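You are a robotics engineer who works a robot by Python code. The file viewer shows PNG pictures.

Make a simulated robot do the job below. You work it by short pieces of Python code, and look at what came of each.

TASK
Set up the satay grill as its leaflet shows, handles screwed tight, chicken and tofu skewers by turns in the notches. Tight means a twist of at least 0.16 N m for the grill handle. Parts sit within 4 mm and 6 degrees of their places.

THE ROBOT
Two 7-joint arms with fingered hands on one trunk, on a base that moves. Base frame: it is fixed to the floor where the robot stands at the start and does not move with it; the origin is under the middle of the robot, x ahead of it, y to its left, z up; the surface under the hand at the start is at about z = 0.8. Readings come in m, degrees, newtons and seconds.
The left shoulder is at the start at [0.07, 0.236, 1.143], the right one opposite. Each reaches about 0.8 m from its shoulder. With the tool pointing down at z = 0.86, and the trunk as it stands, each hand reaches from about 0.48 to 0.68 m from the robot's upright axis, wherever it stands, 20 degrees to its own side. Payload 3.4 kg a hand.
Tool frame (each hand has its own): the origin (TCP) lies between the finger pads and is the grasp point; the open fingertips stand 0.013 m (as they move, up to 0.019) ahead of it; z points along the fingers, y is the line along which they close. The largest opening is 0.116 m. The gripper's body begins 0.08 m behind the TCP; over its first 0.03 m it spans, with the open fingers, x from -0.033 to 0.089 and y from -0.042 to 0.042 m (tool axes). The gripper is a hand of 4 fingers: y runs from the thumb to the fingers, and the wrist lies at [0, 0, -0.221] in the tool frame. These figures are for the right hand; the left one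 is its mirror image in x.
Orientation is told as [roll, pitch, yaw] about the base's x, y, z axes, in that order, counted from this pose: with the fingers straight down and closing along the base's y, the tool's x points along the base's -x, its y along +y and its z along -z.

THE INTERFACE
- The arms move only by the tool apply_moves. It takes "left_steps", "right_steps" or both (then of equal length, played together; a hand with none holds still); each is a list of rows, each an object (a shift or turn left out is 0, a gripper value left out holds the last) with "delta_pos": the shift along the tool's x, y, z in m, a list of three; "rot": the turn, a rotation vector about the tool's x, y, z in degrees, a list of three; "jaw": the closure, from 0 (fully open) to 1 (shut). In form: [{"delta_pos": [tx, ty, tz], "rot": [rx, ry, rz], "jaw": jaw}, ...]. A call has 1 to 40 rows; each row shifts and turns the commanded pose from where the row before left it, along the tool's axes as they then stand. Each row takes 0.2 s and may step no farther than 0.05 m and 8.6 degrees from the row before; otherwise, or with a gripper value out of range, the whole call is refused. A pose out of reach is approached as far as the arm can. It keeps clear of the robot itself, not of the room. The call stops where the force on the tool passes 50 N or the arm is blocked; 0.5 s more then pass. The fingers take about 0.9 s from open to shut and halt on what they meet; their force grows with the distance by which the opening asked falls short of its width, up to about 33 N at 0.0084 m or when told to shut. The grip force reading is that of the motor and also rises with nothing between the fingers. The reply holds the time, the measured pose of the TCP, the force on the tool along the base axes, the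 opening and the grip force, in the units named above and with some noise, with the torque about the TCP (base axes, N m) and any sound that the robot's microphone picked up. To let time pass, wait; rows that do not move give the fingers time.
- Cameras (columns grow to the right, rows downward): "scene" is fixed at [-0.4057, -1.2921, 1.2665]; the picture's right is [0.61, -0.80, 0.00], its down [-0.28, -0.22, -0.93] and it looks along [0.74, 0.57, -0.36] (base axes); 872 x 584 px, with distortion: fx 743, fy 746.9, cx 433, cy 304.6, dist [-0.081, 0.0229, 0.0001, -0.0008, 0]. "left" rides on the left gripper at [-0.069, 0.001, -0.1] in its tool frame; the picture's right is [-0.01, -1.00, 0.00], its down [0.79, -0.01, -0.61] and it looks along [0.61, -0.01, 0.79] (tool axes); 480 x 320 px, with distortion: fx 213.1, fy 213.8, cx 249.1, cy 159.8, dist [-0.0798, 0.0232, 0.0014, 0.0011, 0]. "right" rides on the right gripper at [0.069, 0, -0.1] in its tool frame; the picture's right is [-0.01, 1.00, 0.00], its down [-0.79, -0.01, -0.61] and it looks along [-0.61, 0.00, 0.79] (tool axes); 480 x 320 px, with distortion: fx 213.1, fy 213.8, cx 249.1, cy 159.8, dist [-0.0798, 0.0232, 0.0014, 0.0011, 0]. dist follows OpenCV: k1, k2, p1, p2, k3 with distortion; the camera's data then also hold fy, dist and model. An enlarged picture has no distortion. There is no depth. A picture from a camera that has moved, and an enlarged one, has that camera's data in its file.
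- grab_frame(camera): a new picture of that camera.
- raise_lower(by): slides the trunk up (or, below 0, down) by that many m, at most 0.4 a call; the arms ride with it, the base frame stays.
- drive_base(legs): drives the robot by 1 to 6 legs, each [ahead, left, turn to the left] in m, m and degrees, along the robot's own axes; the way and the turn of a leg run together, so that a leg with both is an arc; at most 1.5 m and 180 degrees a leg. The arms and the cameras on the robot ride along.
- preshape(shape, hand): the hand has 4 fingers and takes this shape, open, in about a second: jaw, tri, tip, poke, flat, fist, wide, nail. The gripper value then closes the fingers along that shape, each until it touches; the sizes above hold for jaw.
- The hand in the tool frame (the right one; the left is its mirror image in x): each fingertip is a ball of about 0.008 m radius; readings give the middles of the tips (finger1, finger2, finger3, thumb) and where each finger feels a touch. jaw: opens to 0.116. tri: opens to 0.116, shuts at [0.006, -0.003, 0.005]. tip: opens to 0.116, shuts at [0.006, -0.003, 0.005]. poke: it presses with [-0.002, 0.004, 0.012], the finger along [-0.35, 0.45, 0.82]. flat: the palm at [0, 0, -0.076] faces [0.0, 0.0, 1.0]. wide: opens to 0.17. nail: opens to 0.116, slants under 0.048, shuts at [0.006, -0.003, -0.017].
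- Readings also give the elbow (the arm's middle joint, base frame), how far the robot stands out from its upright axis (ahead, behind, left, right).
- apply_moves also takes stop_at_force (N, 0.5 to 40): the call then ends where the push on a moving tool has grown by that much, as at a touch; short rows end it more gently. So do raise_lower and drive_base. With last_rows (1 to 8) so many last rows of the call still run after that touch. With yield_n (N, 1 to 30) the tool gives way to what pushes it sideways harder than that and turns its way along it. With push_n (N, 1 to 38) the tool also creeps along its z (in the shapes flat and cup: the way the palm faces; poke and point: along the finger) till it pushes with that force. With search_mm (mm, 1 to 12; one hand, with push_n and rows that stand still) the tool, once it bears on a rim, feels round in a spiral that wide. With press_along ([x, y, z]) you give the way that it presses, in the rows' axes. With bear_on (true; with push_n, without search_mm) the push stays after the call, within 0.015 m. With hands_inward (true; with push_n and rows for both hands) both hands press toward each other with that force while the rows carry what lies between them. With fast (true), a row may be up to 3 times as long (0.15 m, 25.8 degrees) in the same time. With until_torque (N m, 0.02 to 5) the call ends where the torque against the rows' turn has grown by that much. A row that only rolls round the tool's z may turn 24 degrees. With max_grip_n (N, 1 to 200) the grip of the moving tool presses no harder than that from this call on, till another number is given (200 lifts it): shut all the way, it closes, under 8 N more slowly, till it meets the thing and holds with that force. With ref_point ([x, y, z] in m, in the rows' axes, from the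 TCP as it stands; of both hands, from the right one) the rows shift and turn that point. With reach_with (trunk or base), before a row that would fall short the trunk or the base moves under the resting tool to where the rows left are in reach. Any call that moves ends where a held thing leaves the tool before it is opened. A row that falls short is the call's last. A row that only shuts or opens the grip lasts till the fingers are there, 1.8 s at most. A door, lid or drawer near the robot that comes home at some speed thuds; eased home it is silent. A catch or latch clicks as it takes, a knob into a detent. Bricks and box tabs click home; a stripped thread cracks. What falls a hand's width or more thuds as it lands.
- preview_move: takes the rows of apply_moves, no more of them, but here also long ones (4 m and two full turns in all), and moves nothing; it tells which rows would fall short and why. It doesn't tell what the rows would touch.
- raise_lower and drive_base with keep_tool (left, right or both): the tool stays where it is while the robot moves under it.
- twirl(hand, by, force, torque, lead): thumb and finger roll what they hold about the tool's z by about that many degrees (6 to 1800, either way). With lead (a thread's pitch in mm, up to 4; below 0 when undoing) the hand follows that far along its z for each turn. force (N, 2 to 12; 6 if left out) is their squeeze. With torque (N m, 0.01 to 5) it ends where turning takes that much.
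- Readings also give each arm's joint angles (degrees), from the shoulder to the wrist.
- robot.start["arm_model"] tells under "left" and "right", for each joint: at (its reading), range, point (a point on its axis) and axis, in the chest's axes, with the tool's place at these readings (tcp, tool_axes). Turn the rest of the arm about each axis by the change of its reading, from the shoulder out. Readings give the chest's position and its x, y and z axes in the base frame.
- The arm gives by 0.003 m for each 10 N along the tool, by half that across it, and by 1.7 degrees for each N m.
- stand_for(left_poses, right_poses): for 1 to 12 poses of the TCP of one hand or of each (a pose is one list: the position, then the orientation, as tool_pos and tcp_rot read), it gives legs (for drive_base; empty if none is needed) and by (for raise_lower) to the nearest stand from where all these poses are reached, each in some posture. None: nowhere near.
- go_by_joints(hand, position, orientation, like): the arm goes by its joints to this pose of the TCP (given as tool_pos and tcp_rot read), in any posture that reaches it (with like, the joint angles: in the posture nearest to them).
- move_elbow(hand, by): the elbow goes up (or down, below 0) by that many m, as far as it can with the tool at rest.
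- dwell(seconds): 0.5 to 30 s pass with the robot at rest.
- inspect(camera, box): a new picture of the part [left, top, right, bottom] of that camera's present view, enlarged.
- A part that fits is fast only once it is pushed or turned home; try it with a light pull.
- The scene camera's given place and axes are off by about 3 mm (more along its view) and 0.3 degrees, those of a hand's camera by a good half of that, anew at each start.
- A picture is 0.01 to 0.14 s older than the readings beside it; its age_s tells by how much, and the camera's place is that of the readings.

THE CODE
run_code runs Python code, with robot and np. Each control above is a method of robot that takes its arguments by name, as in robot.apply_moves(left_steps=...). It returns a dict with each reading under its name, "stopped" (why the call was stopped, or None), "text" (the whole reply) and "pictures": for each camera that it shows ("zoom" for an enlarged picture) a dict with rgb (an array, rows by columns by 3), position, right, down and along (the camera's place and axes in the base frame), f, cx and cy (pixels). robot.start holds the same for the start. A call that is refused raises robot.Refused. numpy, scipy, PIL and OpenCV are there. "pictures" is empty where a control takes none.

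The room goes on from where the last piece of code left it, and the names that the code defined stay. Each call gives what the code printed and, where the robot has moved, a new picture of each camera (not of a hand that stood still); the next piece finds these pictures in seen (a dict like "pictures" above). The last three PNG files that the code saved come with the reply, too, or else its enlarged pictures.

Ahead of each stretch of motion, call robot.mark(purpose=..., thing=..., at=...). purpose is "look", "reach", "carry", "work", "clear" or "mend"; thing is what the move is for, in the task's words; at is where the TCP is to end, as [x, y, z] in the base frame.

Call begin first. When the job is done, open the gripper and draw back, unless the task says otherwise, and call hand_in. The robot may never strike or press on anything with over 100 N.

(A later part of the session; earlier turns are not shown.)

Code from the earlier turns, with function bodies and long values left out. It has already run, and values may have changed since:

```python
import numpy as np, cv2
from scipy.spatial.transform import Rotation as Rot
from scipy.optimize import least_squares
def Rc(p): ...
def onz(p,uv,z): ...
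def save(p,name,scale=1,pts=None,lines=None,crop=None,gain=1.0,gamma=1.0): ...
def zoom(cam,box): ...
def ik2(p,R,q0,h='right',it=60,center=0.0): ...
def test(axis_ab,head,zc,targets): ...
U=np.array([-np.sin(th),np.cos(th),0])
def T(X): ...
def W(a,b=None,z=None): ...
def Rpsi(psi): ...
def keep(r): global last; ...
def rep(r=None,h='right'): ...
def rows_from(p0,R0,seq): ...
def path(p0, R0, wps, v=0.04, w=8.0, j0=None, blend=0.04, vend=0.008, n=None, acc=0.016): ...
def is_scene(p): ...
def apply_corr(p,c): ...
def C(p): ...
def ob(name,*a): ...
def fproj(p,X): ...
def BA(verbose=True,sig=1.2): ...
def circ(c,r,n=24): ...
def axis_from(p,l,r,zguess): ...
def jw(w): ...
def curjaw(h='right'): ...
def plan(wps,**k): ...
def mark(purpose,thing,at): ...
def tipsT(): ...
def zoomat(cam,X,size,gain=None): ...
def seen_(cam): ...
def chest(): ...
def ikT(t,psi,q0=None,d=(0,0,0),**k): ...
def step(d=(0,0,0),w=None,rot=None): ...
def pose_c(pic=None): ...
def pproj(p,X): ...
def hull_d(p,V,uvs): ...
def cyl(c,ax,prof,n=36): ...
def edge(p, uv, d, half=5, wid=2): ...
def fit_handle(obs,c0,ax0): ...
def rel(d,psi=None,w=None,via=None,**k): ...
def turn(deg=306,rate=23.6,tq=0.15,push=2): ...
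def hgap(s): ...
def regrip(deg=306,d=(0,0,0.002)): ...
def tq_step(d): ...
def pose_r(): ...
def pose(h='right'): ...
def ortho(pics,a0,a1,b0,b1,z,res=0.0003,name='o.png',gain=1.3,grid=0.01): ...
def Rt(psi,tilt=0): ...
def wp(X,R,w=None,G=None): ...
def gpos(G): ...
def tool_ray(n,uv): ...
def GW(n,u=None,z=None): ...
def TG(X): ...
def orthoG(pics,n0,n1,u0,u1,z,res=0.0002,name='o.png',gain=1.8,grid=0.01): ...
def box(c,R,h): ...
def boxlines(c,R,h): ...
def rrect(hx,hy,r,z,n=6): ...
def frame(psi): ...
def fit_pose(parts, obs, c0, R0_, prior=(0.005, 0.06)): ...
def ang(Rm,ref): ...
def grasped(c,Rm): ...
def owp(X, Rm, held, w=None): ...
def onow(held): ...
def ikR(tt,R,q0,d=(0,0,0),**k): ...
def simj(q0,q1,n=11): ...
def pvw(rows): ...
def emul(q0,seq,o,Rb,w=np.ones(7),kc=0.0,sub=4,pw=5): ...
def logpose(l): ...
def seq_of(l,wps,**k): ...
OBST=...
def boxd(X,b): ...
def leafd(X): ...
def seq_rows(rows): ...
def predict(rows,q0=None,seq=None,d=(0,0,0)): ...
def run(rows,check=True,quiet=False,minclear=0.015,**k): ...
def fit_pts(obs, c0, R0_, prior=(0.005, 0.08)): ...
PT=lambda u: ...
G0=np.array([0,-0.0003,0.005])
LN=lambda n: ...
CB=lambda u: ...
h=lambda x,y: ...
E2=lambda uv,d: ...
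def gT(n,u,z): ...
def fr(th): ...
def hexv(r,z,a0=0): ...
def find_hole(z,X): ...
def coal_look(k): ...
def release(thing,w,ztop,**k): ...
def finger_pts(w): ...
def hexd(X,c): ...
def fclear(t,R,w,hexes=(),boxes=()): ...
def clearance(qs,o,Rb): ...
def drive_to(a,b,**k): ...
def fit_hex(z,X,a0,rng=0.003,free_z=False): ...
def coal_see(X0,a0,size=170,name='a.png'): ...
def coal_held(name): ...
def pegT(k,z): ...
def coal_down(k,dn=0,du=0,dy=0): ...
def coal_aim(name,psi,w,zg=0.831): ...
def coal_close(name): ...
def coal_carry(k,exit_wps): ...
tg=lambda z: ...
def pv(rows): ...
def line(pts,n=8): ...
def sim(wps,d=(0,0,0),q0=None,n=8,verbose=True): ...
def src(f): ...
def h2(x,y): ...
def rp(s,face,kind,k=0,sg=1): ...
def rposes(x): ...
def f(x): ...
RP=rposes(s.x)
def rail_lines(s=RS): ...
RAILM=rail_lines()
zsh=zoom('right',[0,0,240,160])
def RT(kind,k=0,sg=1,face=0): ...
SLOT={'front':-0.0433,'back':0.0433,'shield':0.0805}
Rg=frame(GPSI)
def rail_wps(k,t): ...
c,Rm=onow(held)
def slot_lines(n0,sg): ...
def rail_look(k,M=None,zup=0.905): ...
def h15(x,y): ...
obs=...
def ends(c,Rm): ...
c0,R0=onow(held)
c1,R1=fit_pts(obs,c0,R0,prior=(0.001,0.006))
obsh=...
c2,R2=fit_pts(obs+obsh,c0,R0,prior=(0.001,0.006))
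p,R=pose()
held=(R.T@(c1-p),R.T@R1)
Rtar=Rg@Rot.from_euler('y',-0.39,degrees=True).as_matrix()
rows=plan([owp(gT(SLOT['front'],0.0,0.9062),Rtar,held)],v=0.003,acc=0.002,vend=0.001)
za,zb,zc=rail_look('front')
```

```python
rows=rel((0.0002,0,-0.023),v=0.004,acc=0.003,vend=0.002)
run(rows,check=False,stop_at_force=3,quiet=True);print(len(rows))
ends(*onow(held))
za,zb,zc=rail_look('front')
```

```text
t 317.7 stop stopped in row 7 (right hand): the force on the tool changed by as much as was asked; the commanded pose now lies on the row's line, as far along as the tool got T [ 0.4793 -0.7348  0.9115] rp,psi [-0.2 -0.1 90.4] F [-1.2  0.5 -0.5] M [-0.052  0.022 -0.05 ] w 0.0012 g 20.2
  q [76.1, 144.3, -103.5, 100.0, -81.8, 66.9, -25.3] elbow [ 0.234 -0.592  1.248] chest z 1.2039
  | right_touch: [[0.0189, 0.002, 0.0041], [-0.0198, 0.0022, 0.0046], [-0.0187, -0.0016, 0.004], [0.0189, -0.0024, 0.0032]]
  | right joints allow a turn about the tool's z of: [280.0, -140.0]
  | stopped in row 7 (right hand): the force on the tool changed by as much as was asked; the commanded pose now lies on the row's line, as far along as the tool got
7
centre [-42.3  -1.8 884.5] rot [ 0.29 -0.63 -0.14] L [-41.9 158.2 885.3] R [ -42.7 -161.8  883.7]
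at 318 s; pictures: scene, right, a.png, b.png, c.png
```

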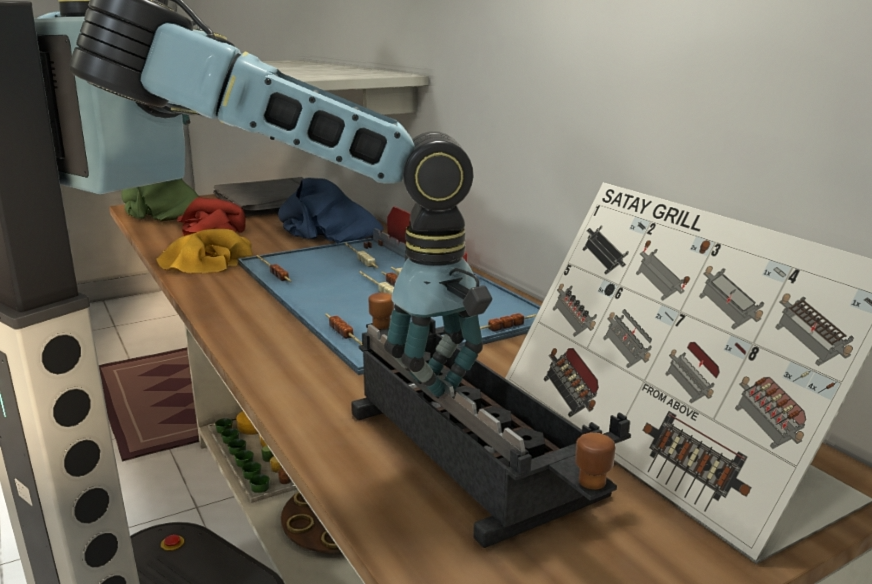

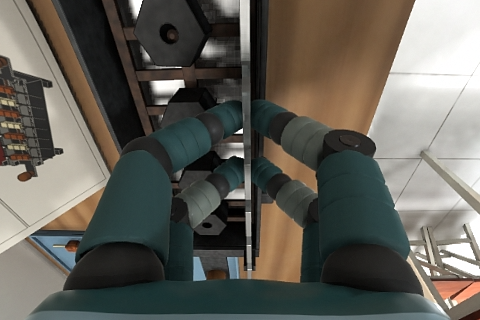

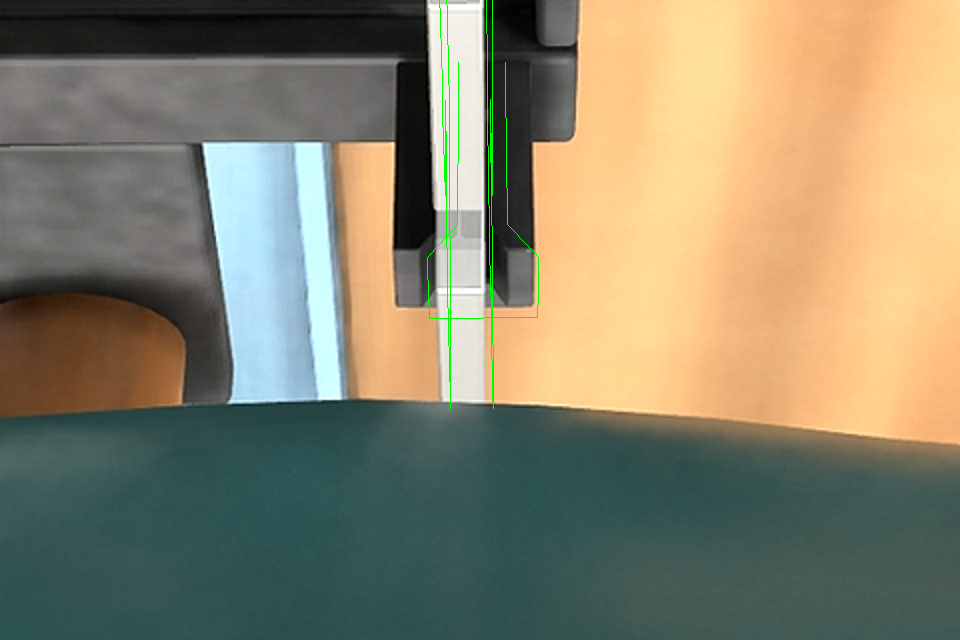

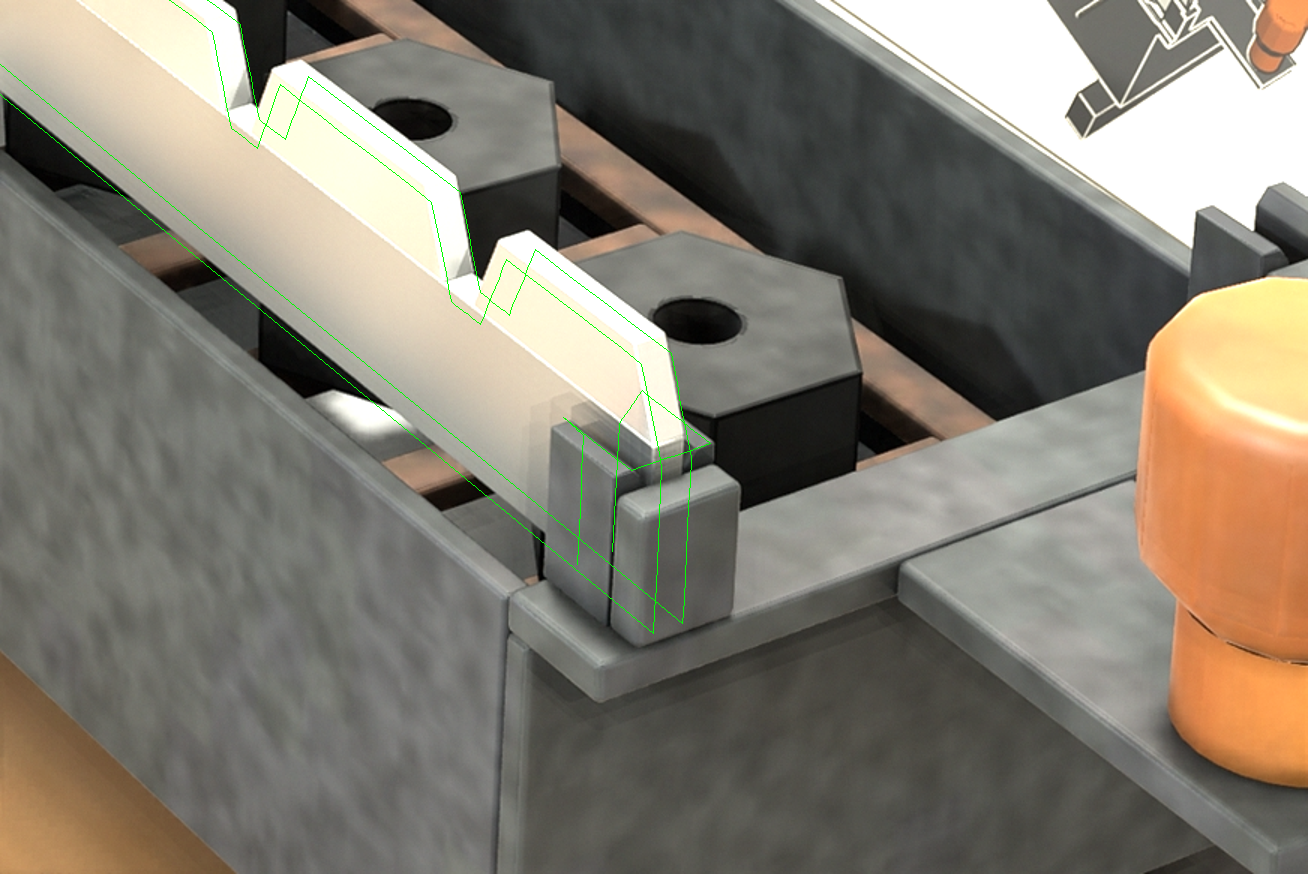

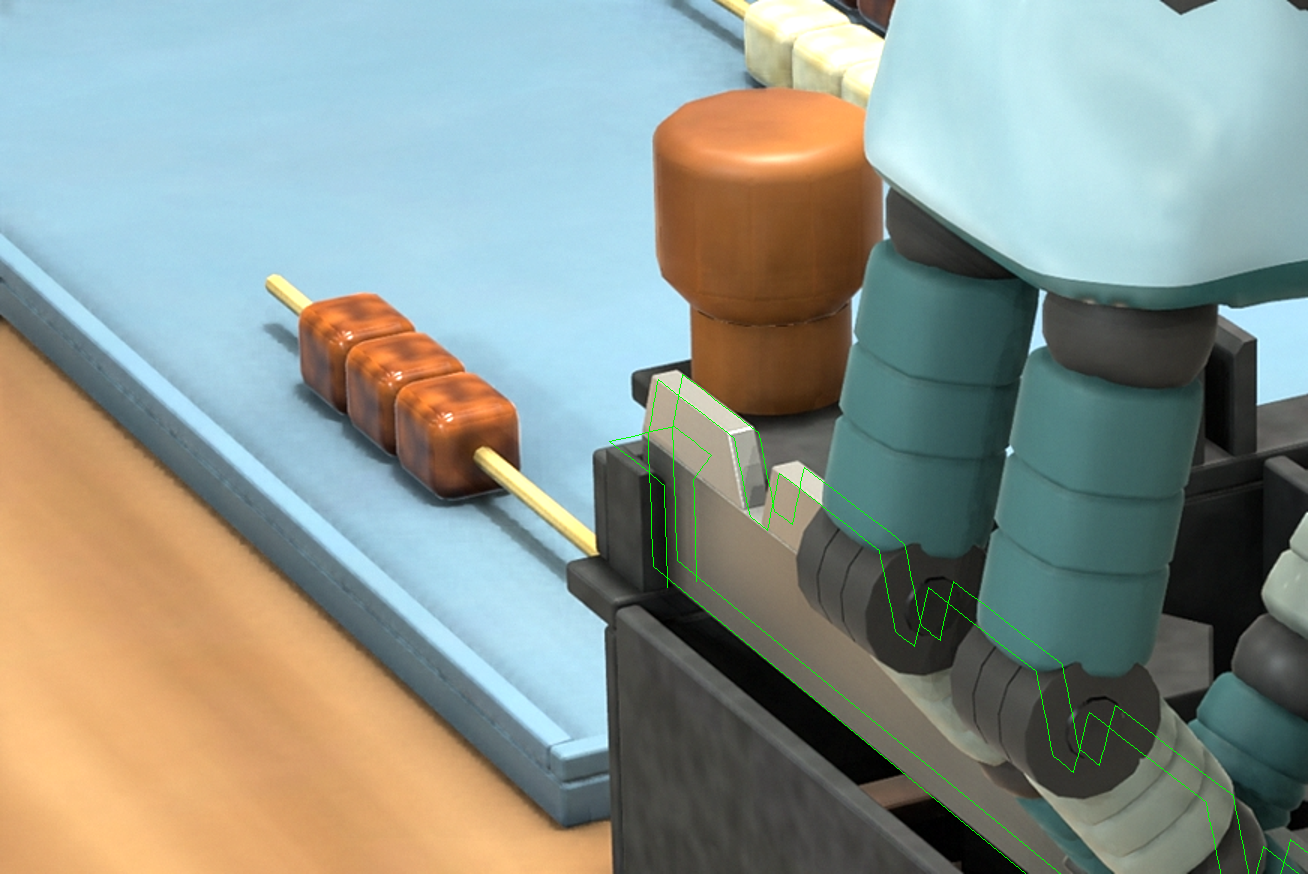

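```python
release('rail',0.014,0.942)
zb=zoomat('scene',GW(SLOT['front'],0,0.9),260)
save(zb,'a.png',1.5,lines=[GW(SLOT['front'],0,0.8856)+L@Rg.T for L in RAILM[:1]],gain=1.3)
save(zsh,'b.png',2,gain=1.3);save(C(9),'c.png',1.5,gain=1.3)
```

```text
at 320 s; pictures: scene, right, a.png, b.png, c.png
```

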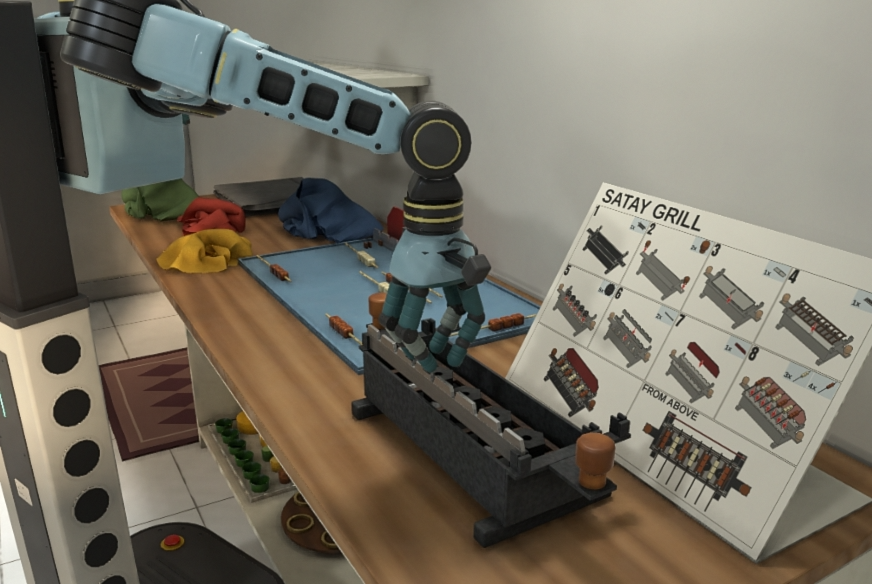

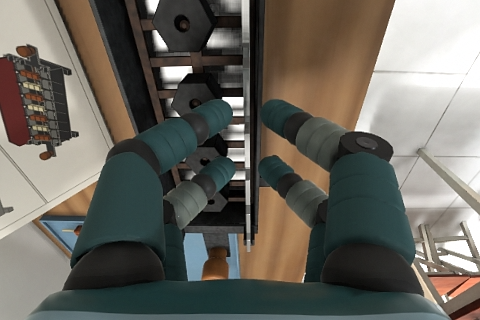

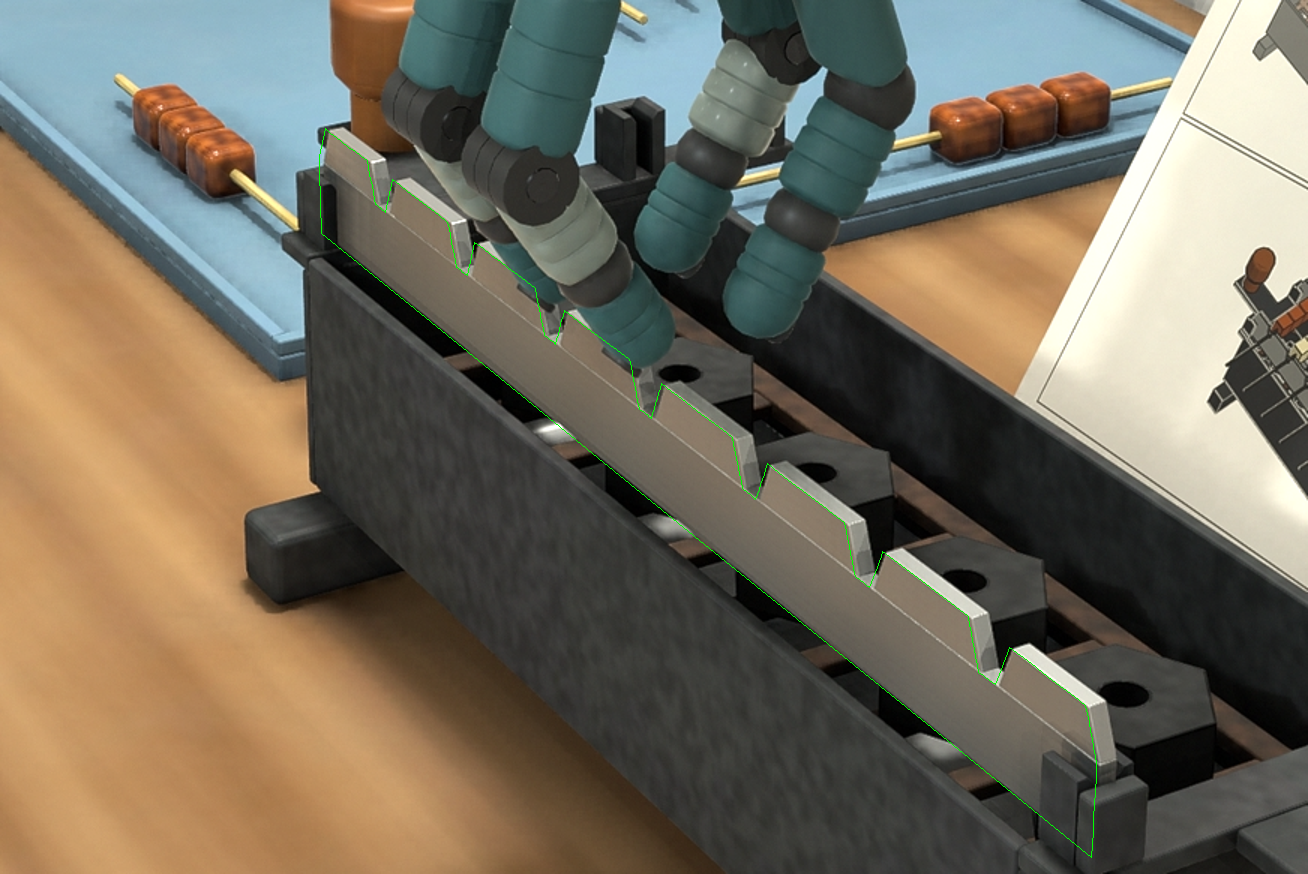

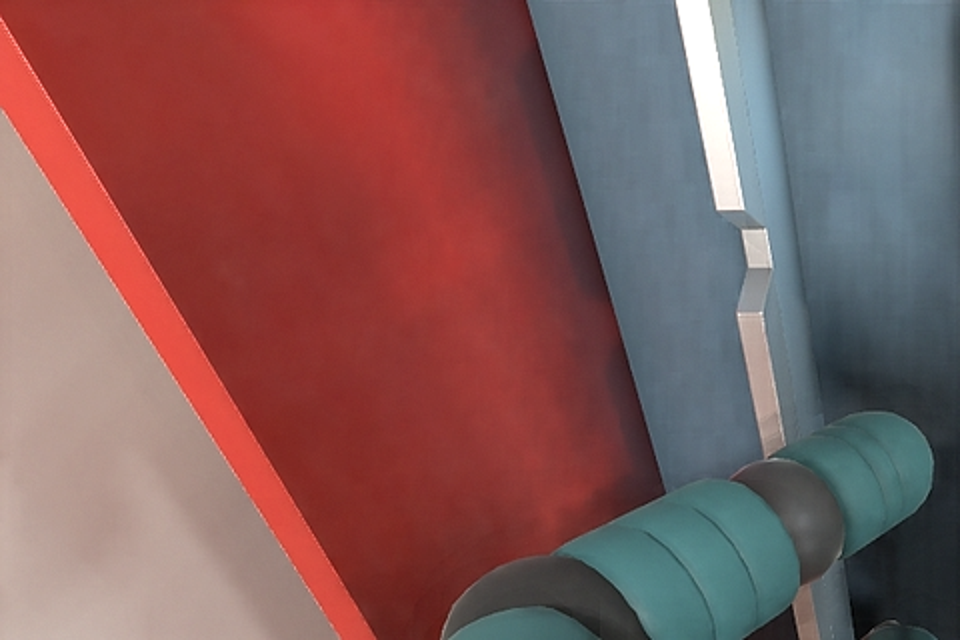

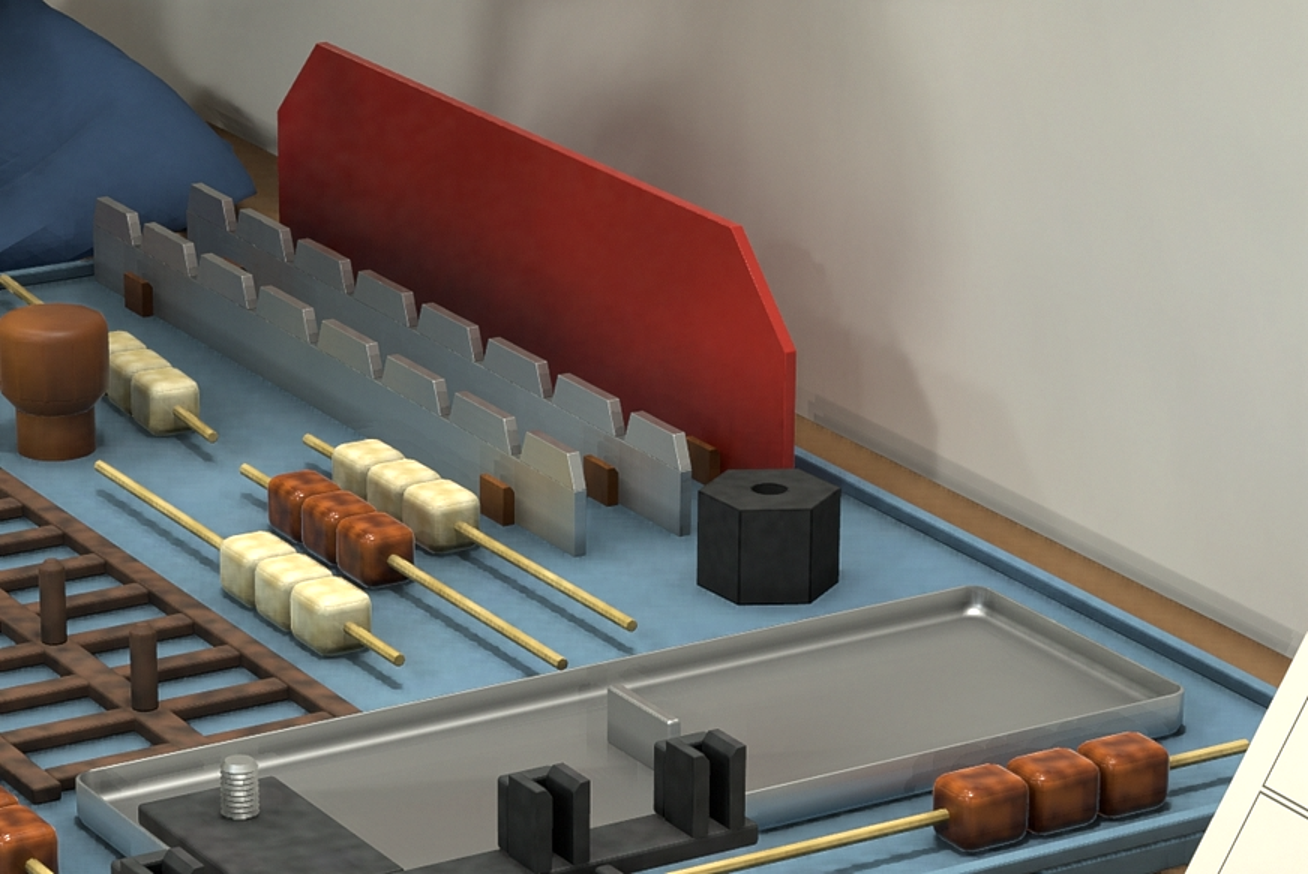

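```python
def sp(s,kind,sg,face):
    L,h1,H,t,e=s;n=face*t/2
    return {'bot':[n,sg*L/2,0],'sh':[n,sg*L/2,h1],'top':[n,sg*(L/2-e),H]}[kind]
p9=C(9);sh=W((0.0022,-0.0018,0.004))
def f(x):
    s=x[:5];c=W((x[5],x[6],0.809));Rm=frame(x[7])@Rot.from_euler('y',x[8],degrees=True).as_matrix();res=[]
    X=lambda *k:c+Rm@np.array(sp(s,*k))
    for k,uv in [(('sh',1,-1),(278,111)),(('top',1,-1),(318,45)),(('top',-1,-1),(733,229)),(('sh',-1,-1),(784,353)),(('top',-1,1),(743,226)),(('sh',-1,1),(795,350)),(('top',1,1),(327,42))]:
        res+=list(pproj(p9,X(*k)[None])[0]-h15(*uv))
    for kind,face,uvs in [('bot',-1,[(527,0),(665,490)]),('top',-1,[(0,18),(375,637)]),('top',1,[(0,110),(335,637)])]:
        A,B=X(kind,-1,face),X(kind,1,face);u=pproj(zsh,np.array([A+(B-A)*0.3,A+(B-A)*0.6])+sh);d=u[1]-u[0];d/=np.linalg.norm(d)
        for uv in uvs: e=h2(*uv)-u[0];res.append(0.5*(d[0]*e[1]-d[1]*e[0]))
    return np.r_[res,(x[0]-0.32)/0.0005,x[8]/1.5]
s=least_squares(f,[0.32,0.05,0.08,0.0037,0.03,0.845,-0.07,0.3,0],x_scale=[.001]*7+[1,1]);print(s.x.round(4),s.fun.round(1))
SS=s.x[:5].copy();SP=(W((s.x[5],s.x[6],0.809)),frame(s.x[7])@Rot.from_euler('y',s.x[8],degrees=True).as_matrix())
SHM=[np.array([sp(SS,k,sg,face) for k,sg in [('bot',-1),('sh',-1),('top',-1),('top',1),('sh',1),('bot',1),('bot',-1)]]) for face in (-1,1)]
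save(C(25),'a.png',1.5,lines=[SP[0]+L@SP[1].T for L in SHM],gain=1.2)
print(T(onz(p9,h15(900,452),0.8)),T(onz(p9,h15(1290,660),0.8)))
```

```text
[ 0.3199  0.0491  0.0786  0.004   0.0296  0.8376 -0.073   0.2199  0.7274] [-0.2 -0.3 -0.4 -1.  -0.7 -0.2 -0.  -0.3  0.3  0.7  0.4  0.5  0.6  0.1 -0.2  0.  -0.4 -0.3  0.3  0.8 -0.2  0.5]
[ 0.9143 -0.1796  0.8   ] [ 0.9072 -0.3824  0.8   ]
at 320 s; pictures: a.png
```

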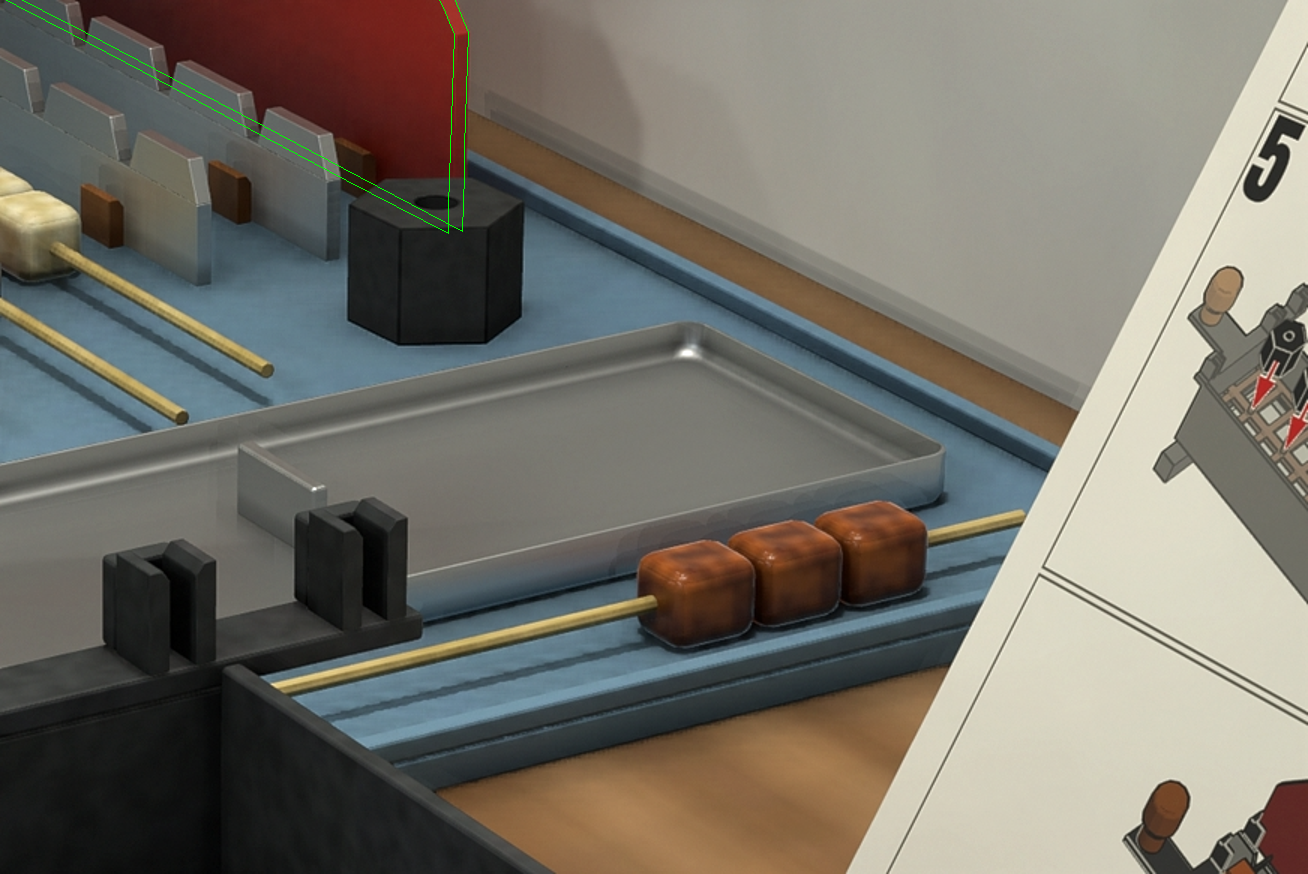

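```python
OBST['shield0']=((0.8356,-0.233,0.8),(0.841,0.087,0.888))
def Rlean(R,th): return Rot.from_rotvec(U*np.radians(-th)).as_matrix()@R
RL=Rlean(Rpsi(90.3),22);print(T(RL[:,2]))
r2=T(RP[1][0]);print(r2)
mark('reach','rail',wp((r2[0],r2[1],0.828),RL,G=G0)[0])
rows=plan([((0.555,-0.67,0.96),90.3,0.014),((0.68,-0.43,0.96),Rlean(Rpsi(90.3),6),0.013),wp((0.765,-0.14,0.905),RL,0.012,G0),wp((r2[0]-0.006,r2[1]-0.0012,0.878),RL,0.012,G0),wp((r2[0]-0.003,r2[1]-0.0012,0.857),RL,0.012,G0)],blend=0.03)
run(rows)
p,R=pose_c();print(T(p+R@G0))
za=zoom('right',[125,0,365,160]);zc=zoom('right',[190,205,310,285]);zb=zoomat('scene',RP[1][0]+[0,0,0.04],150)
L_=[RP[1][0]+L@RP[1][1].T for L in RAILM]+[SP[0]+L@SP[1].T for L in SHM]
save(za,'a.png',2,lines=L_,gain=1.2);save(zc,'b.png',2,lines=L_,gain=1.2);save(zb,'c.png',1.5,gain=1.2)
```

```text
[ 0.3746 -0.     -0.9272]
[ 0.8024 -0.0751  0.809 ]
pred q [66, 30, -82, 83, -131, 79, 78] elbow [ 0.606 -0.36   1.108] err 0.0 clear {'shield0': (0.069, 'palm'), 'table': (0.08, 'palm'), 'shelf': (0.081, 'wrist')}
t 325.2 stop None T [ 0.7954 -0.0793  0.8612] rp,psi [-22.1   0.3  90.1] F [ 0.  -0.5 -0.1] M [-0.028 -0.011  0.02 ] w 0.0114 g 0.1
  q [67.2, 30.9, -82.6, 84.5, -130.9, 78.9, 78.9] elbow [ 0.608 -0.362  1.111] chest z 1.2018
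  | right joints allow a turn about the tool's z of: [110.0, -260.0]
[ 0.7975 -0.0785  0.8573]
at 325 s; pictures: scene, right, a.png, b.png, c.png
```

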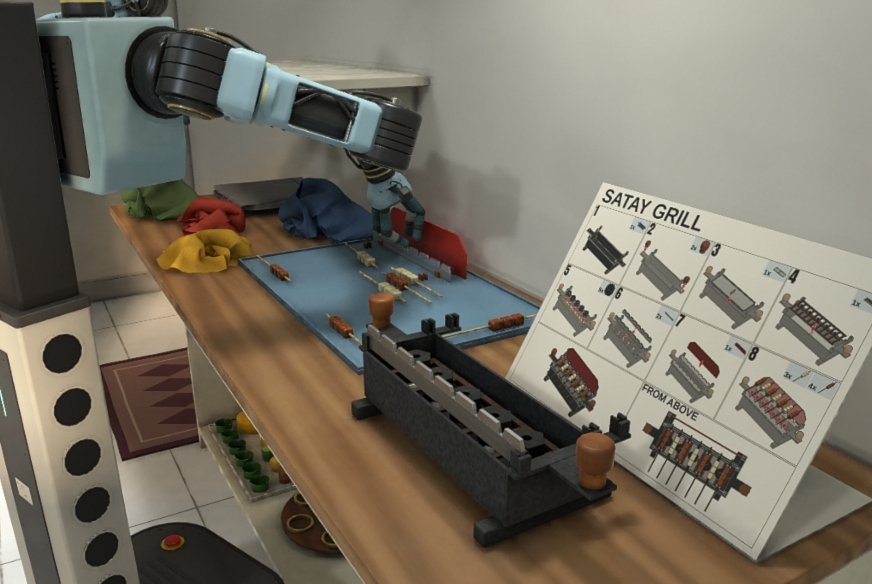

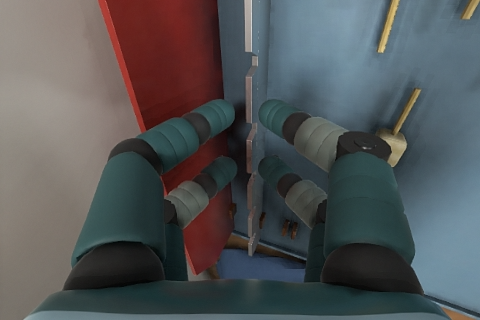

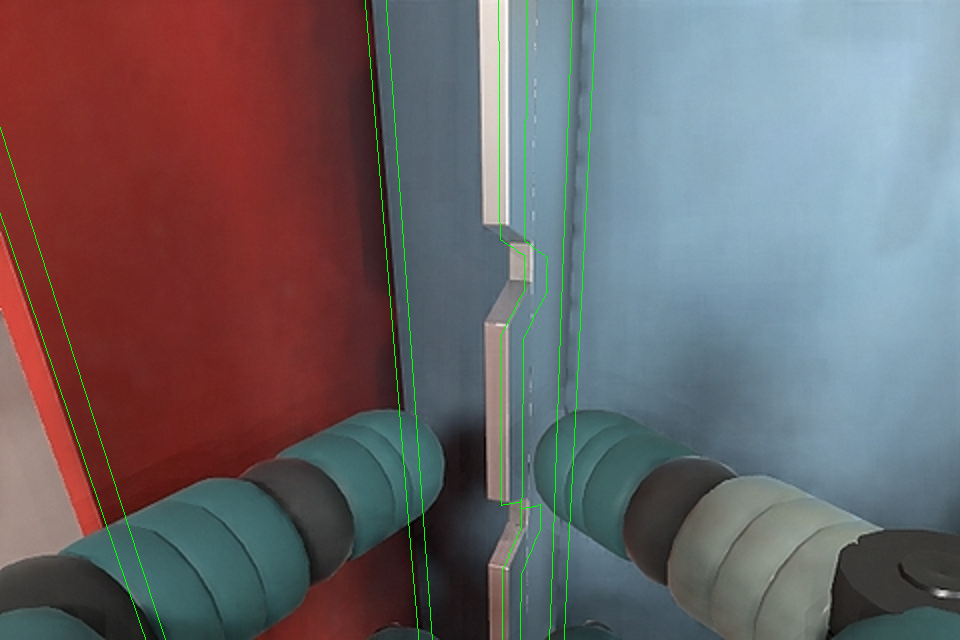

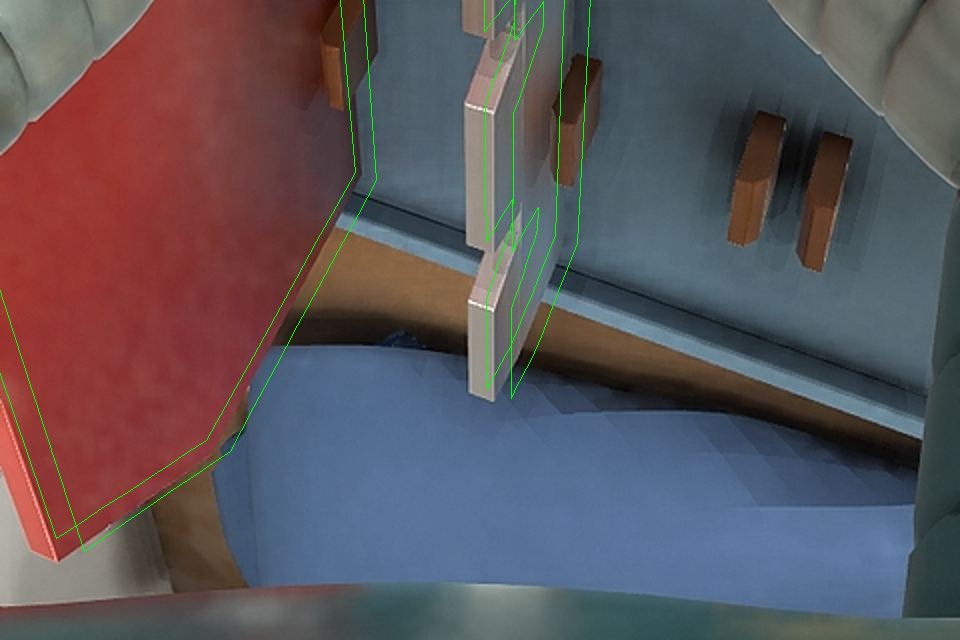

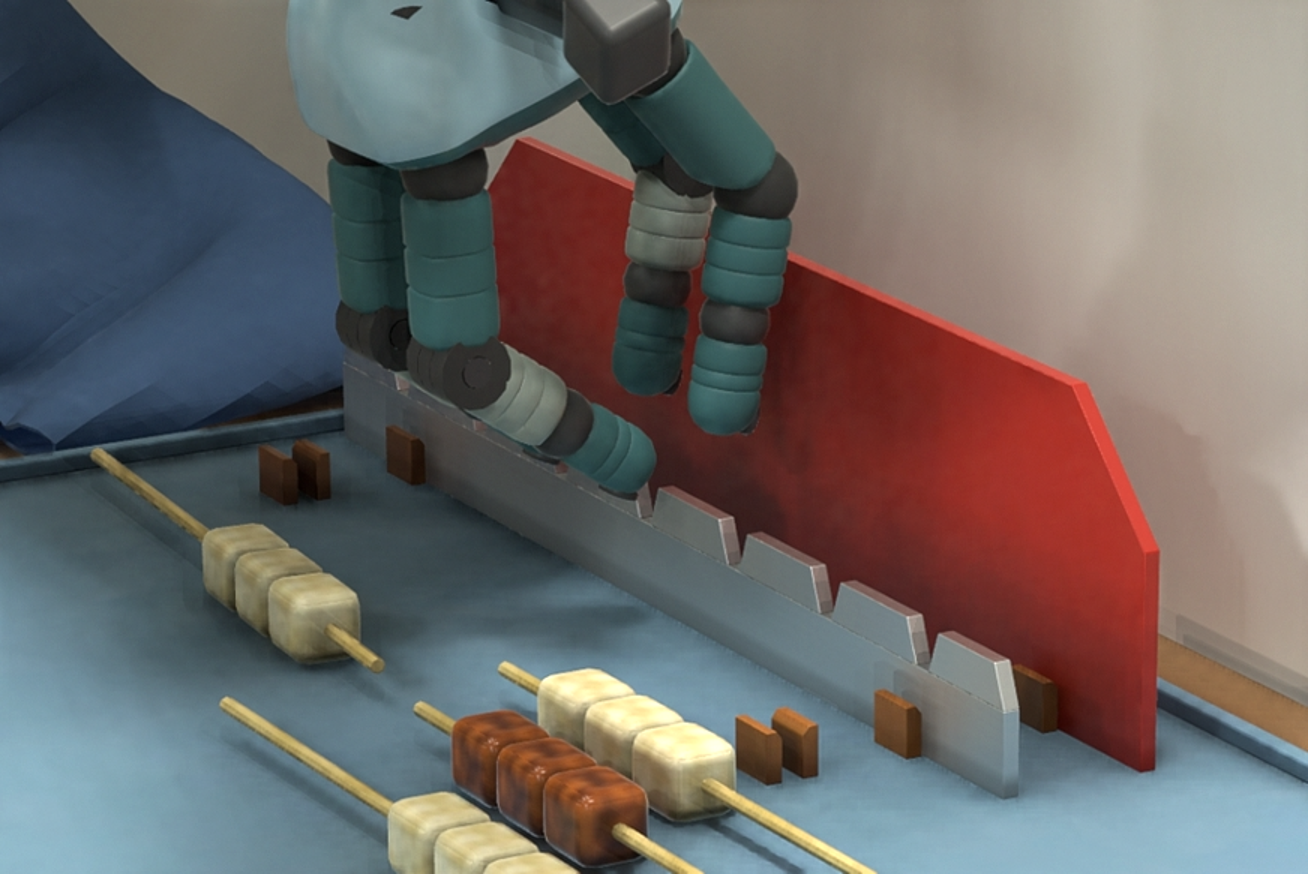

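```python
obs=[(za,RT('nt',-1,-1,-1),h2(509,225)),(za,RT('nt',-1,-1,1),h2(483,224)),(za,RT('nt',-1,1,-1),h2(508,325)),(za,RT('nt',-1,1,1),h2(485,323)),(za,RT('nb',-1,-1,-1),h2(534,244)),(za,RT('nb',-1,1,-1),h2(532,283)),(za,RT('nt',0,-1,-1),h2(509,502)),(za,RT('nt',0,-1,1),h2(488,498)),(za,RT('nt',0,1,-1),h2(509,570)),(za,RT('nt',0,1,1),h2(489,565)),
(zc,RT('nt',2,1,-1),h2(494,111)),(zc,RT('nt',2,1,1),h2(465,103)),(zc,RT('nt',3,1,-1),h2(494,309)),(zc,RT('nt',3,1,1),h2(468,300)),(zc,RT('te',0,1,-1),h2(494,402)),(zc,RT('te',0,1,1),h2(469,394))]
c,Rm=fit_pts(obs,RP[1][0],RP[1][1],prior=(0.005,0.006))
print(T(c),np.degrees(Rot.from_matrix(frame(0).T@Rm).as_rotvec()))
off=T(c+Rm@[0,0,0.019]-(p+R@G0));print('off',off)
```

```text
res [-0.2  0.3  0.4 -0.1  0.3  0.6  0.2  0.4 -0.6  0.   0.1 -0.9 -0.2 -0.4  0.1 -0.2 -0.3 -0.6  0.2 -0.1 -0.1  0.7 -0.1  0.  -0.1  0.5  0.1  0.4 -0.1
 -0.4  0.3 -1. ] sd [0.33 0.21 0.48] [0.21 0.32 0.09]
[ 0.8041 -0.0772  0.8111] [ 0.1082 -0.1477  0.245 ]
off [ 0.0065  0.0013 -0.0272]
at 325 s; pictures: none, as the robot has not moved
```

```python
p,R=pose();t=T(p)
rows=plan([(t+[0.0058,0.0013,-0.006],RL,None),(t+[0.0058,0.0013,-0.027],RL,None)],v=0.008,acc=0.006,vend=0.003,blend=0.002)
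run(rows,stop_at_force=3)
p,R=pose_c();print(T(p+R@G0))
za=zoom('right',[125,0,365,160]);zc=zoom('right',[190,205,310,285]);zb=zoomat('scene',RP[1][0]+[0,0,0.04],150)
save(za,'a.png',2,gain=1.2);save(zc,'b.png',2,gain=1.2);save(zb,'c.png',1.5,gain=1.2)
```

```text
pred q [66, 29, -85, 80, -132, 75, 78] elbow [ 0.607 -0.355  1.102] err 0.0 clear {'shield0': (0.049, 'palm'), 'table': (0.053, 'palm'), 'shelf': (0.089, 'wrist')}
t 326.9 stop None T [ 0.8019 -0.078   0.8332] rp,psi [-22.    0.3  90.8] F [ 0.  -0.6  0.8] M [0.018 0.008 0.   ] w 0.0114 g 0.1
  q [65.2, 29.1, -83.6, 79.8, -132.2, 75.1, 77.6] elbow [ 0.606 -0.356  1.1  ] chest z 1.2018
  | right joints allow a turn about the tool's z of: [110.0, -260.0]
[ 0.8024 -0.0785  0.8286]
at 327 s; pictures: scene, right, a.png, b.png, c.png
```

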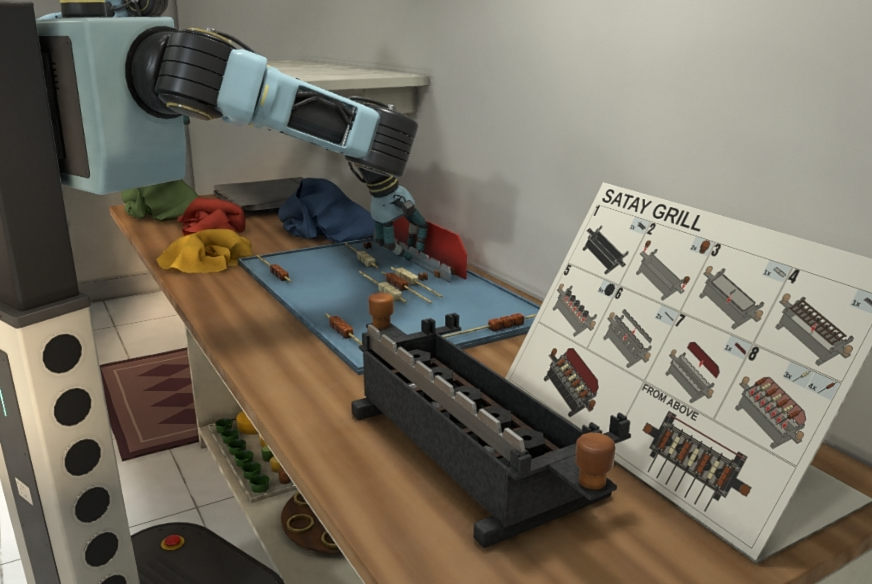

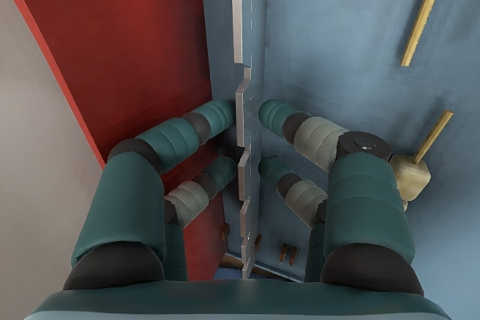

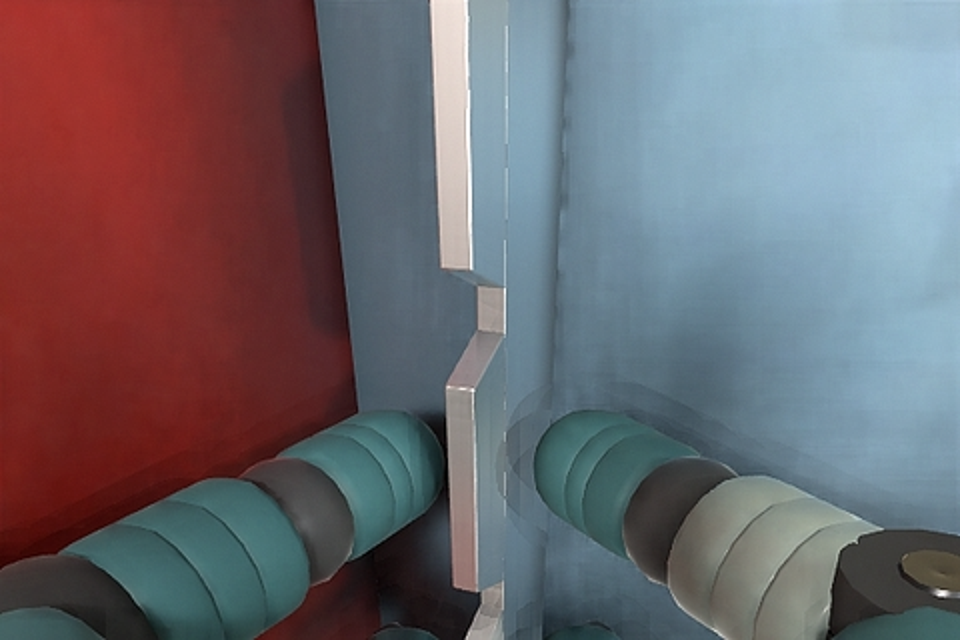

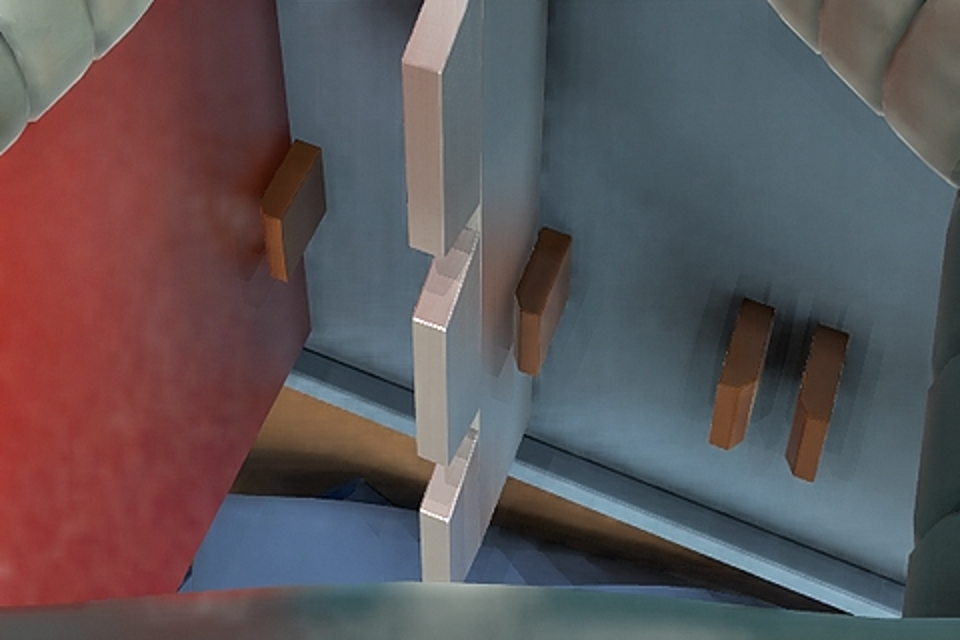

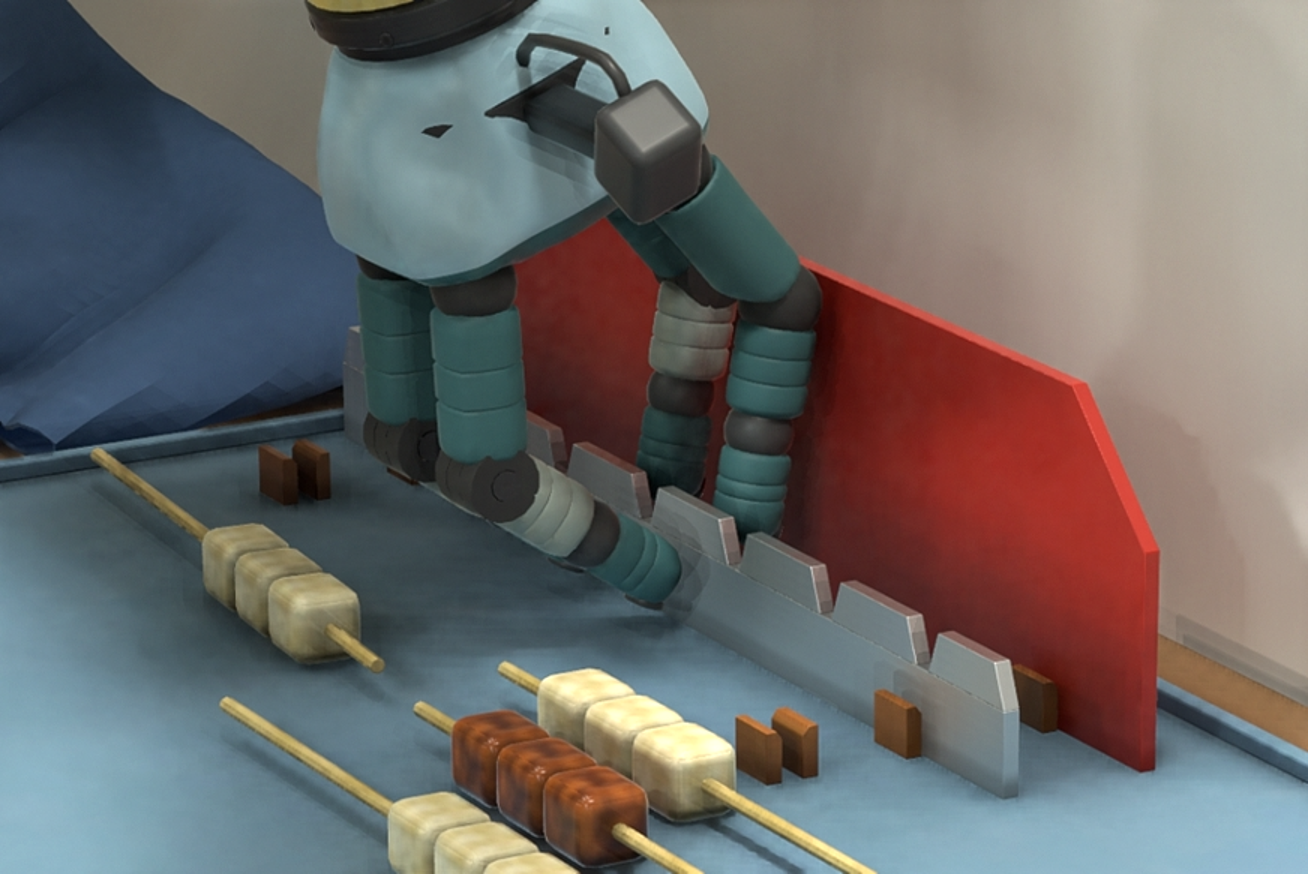

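```python
run([{'jaw':1.0},{'jaw':1.0}],check=False,max_grip_n=12,quiet=True)
if last['right_gripper_force']<9: run([{'jaw':1.0},{}],check=False,quiet=True)
rep()
za=zoom('right',[125,0,365,160]);zc=zoom('right',[190,205,310,285]);zb=zoomat('scene',RP[1][0]+[0,0,0.04],150)
save(za,'a.png',2,gain=1.2);save(zc,'b.png',2,gain=1.2);save(zb,'c.png',1.5,gain=1.2)
```

```text
t 328.0 stop None T [ 0.801  -0.0782  0.8325] rp,psi [-21.9   0.3  90.9] F [-0.8 -0.1 -0.3] M [-0.021  0.078  0.08 ] w 0.0006 g 12.4
  q [65.1, 29.1, -83.6, 79.8, -132.2, 75.0, 77.5] elbow [ 0.606 -0.356  1.1  ] chest z 1.2017
  | right_touch: [[0.0186, 0.0046, 0.0047], [-0.0189, 0.0029, 0.0064], [-0.0184, -0.0031, 0.0034], [0.0179, -0.0011, 0.0034]]
  | right joints allow a turn about the tool's z of: [110.0, -260.0]
at 328 s; pictures: scene, right, a.png, b.png, c.png
```

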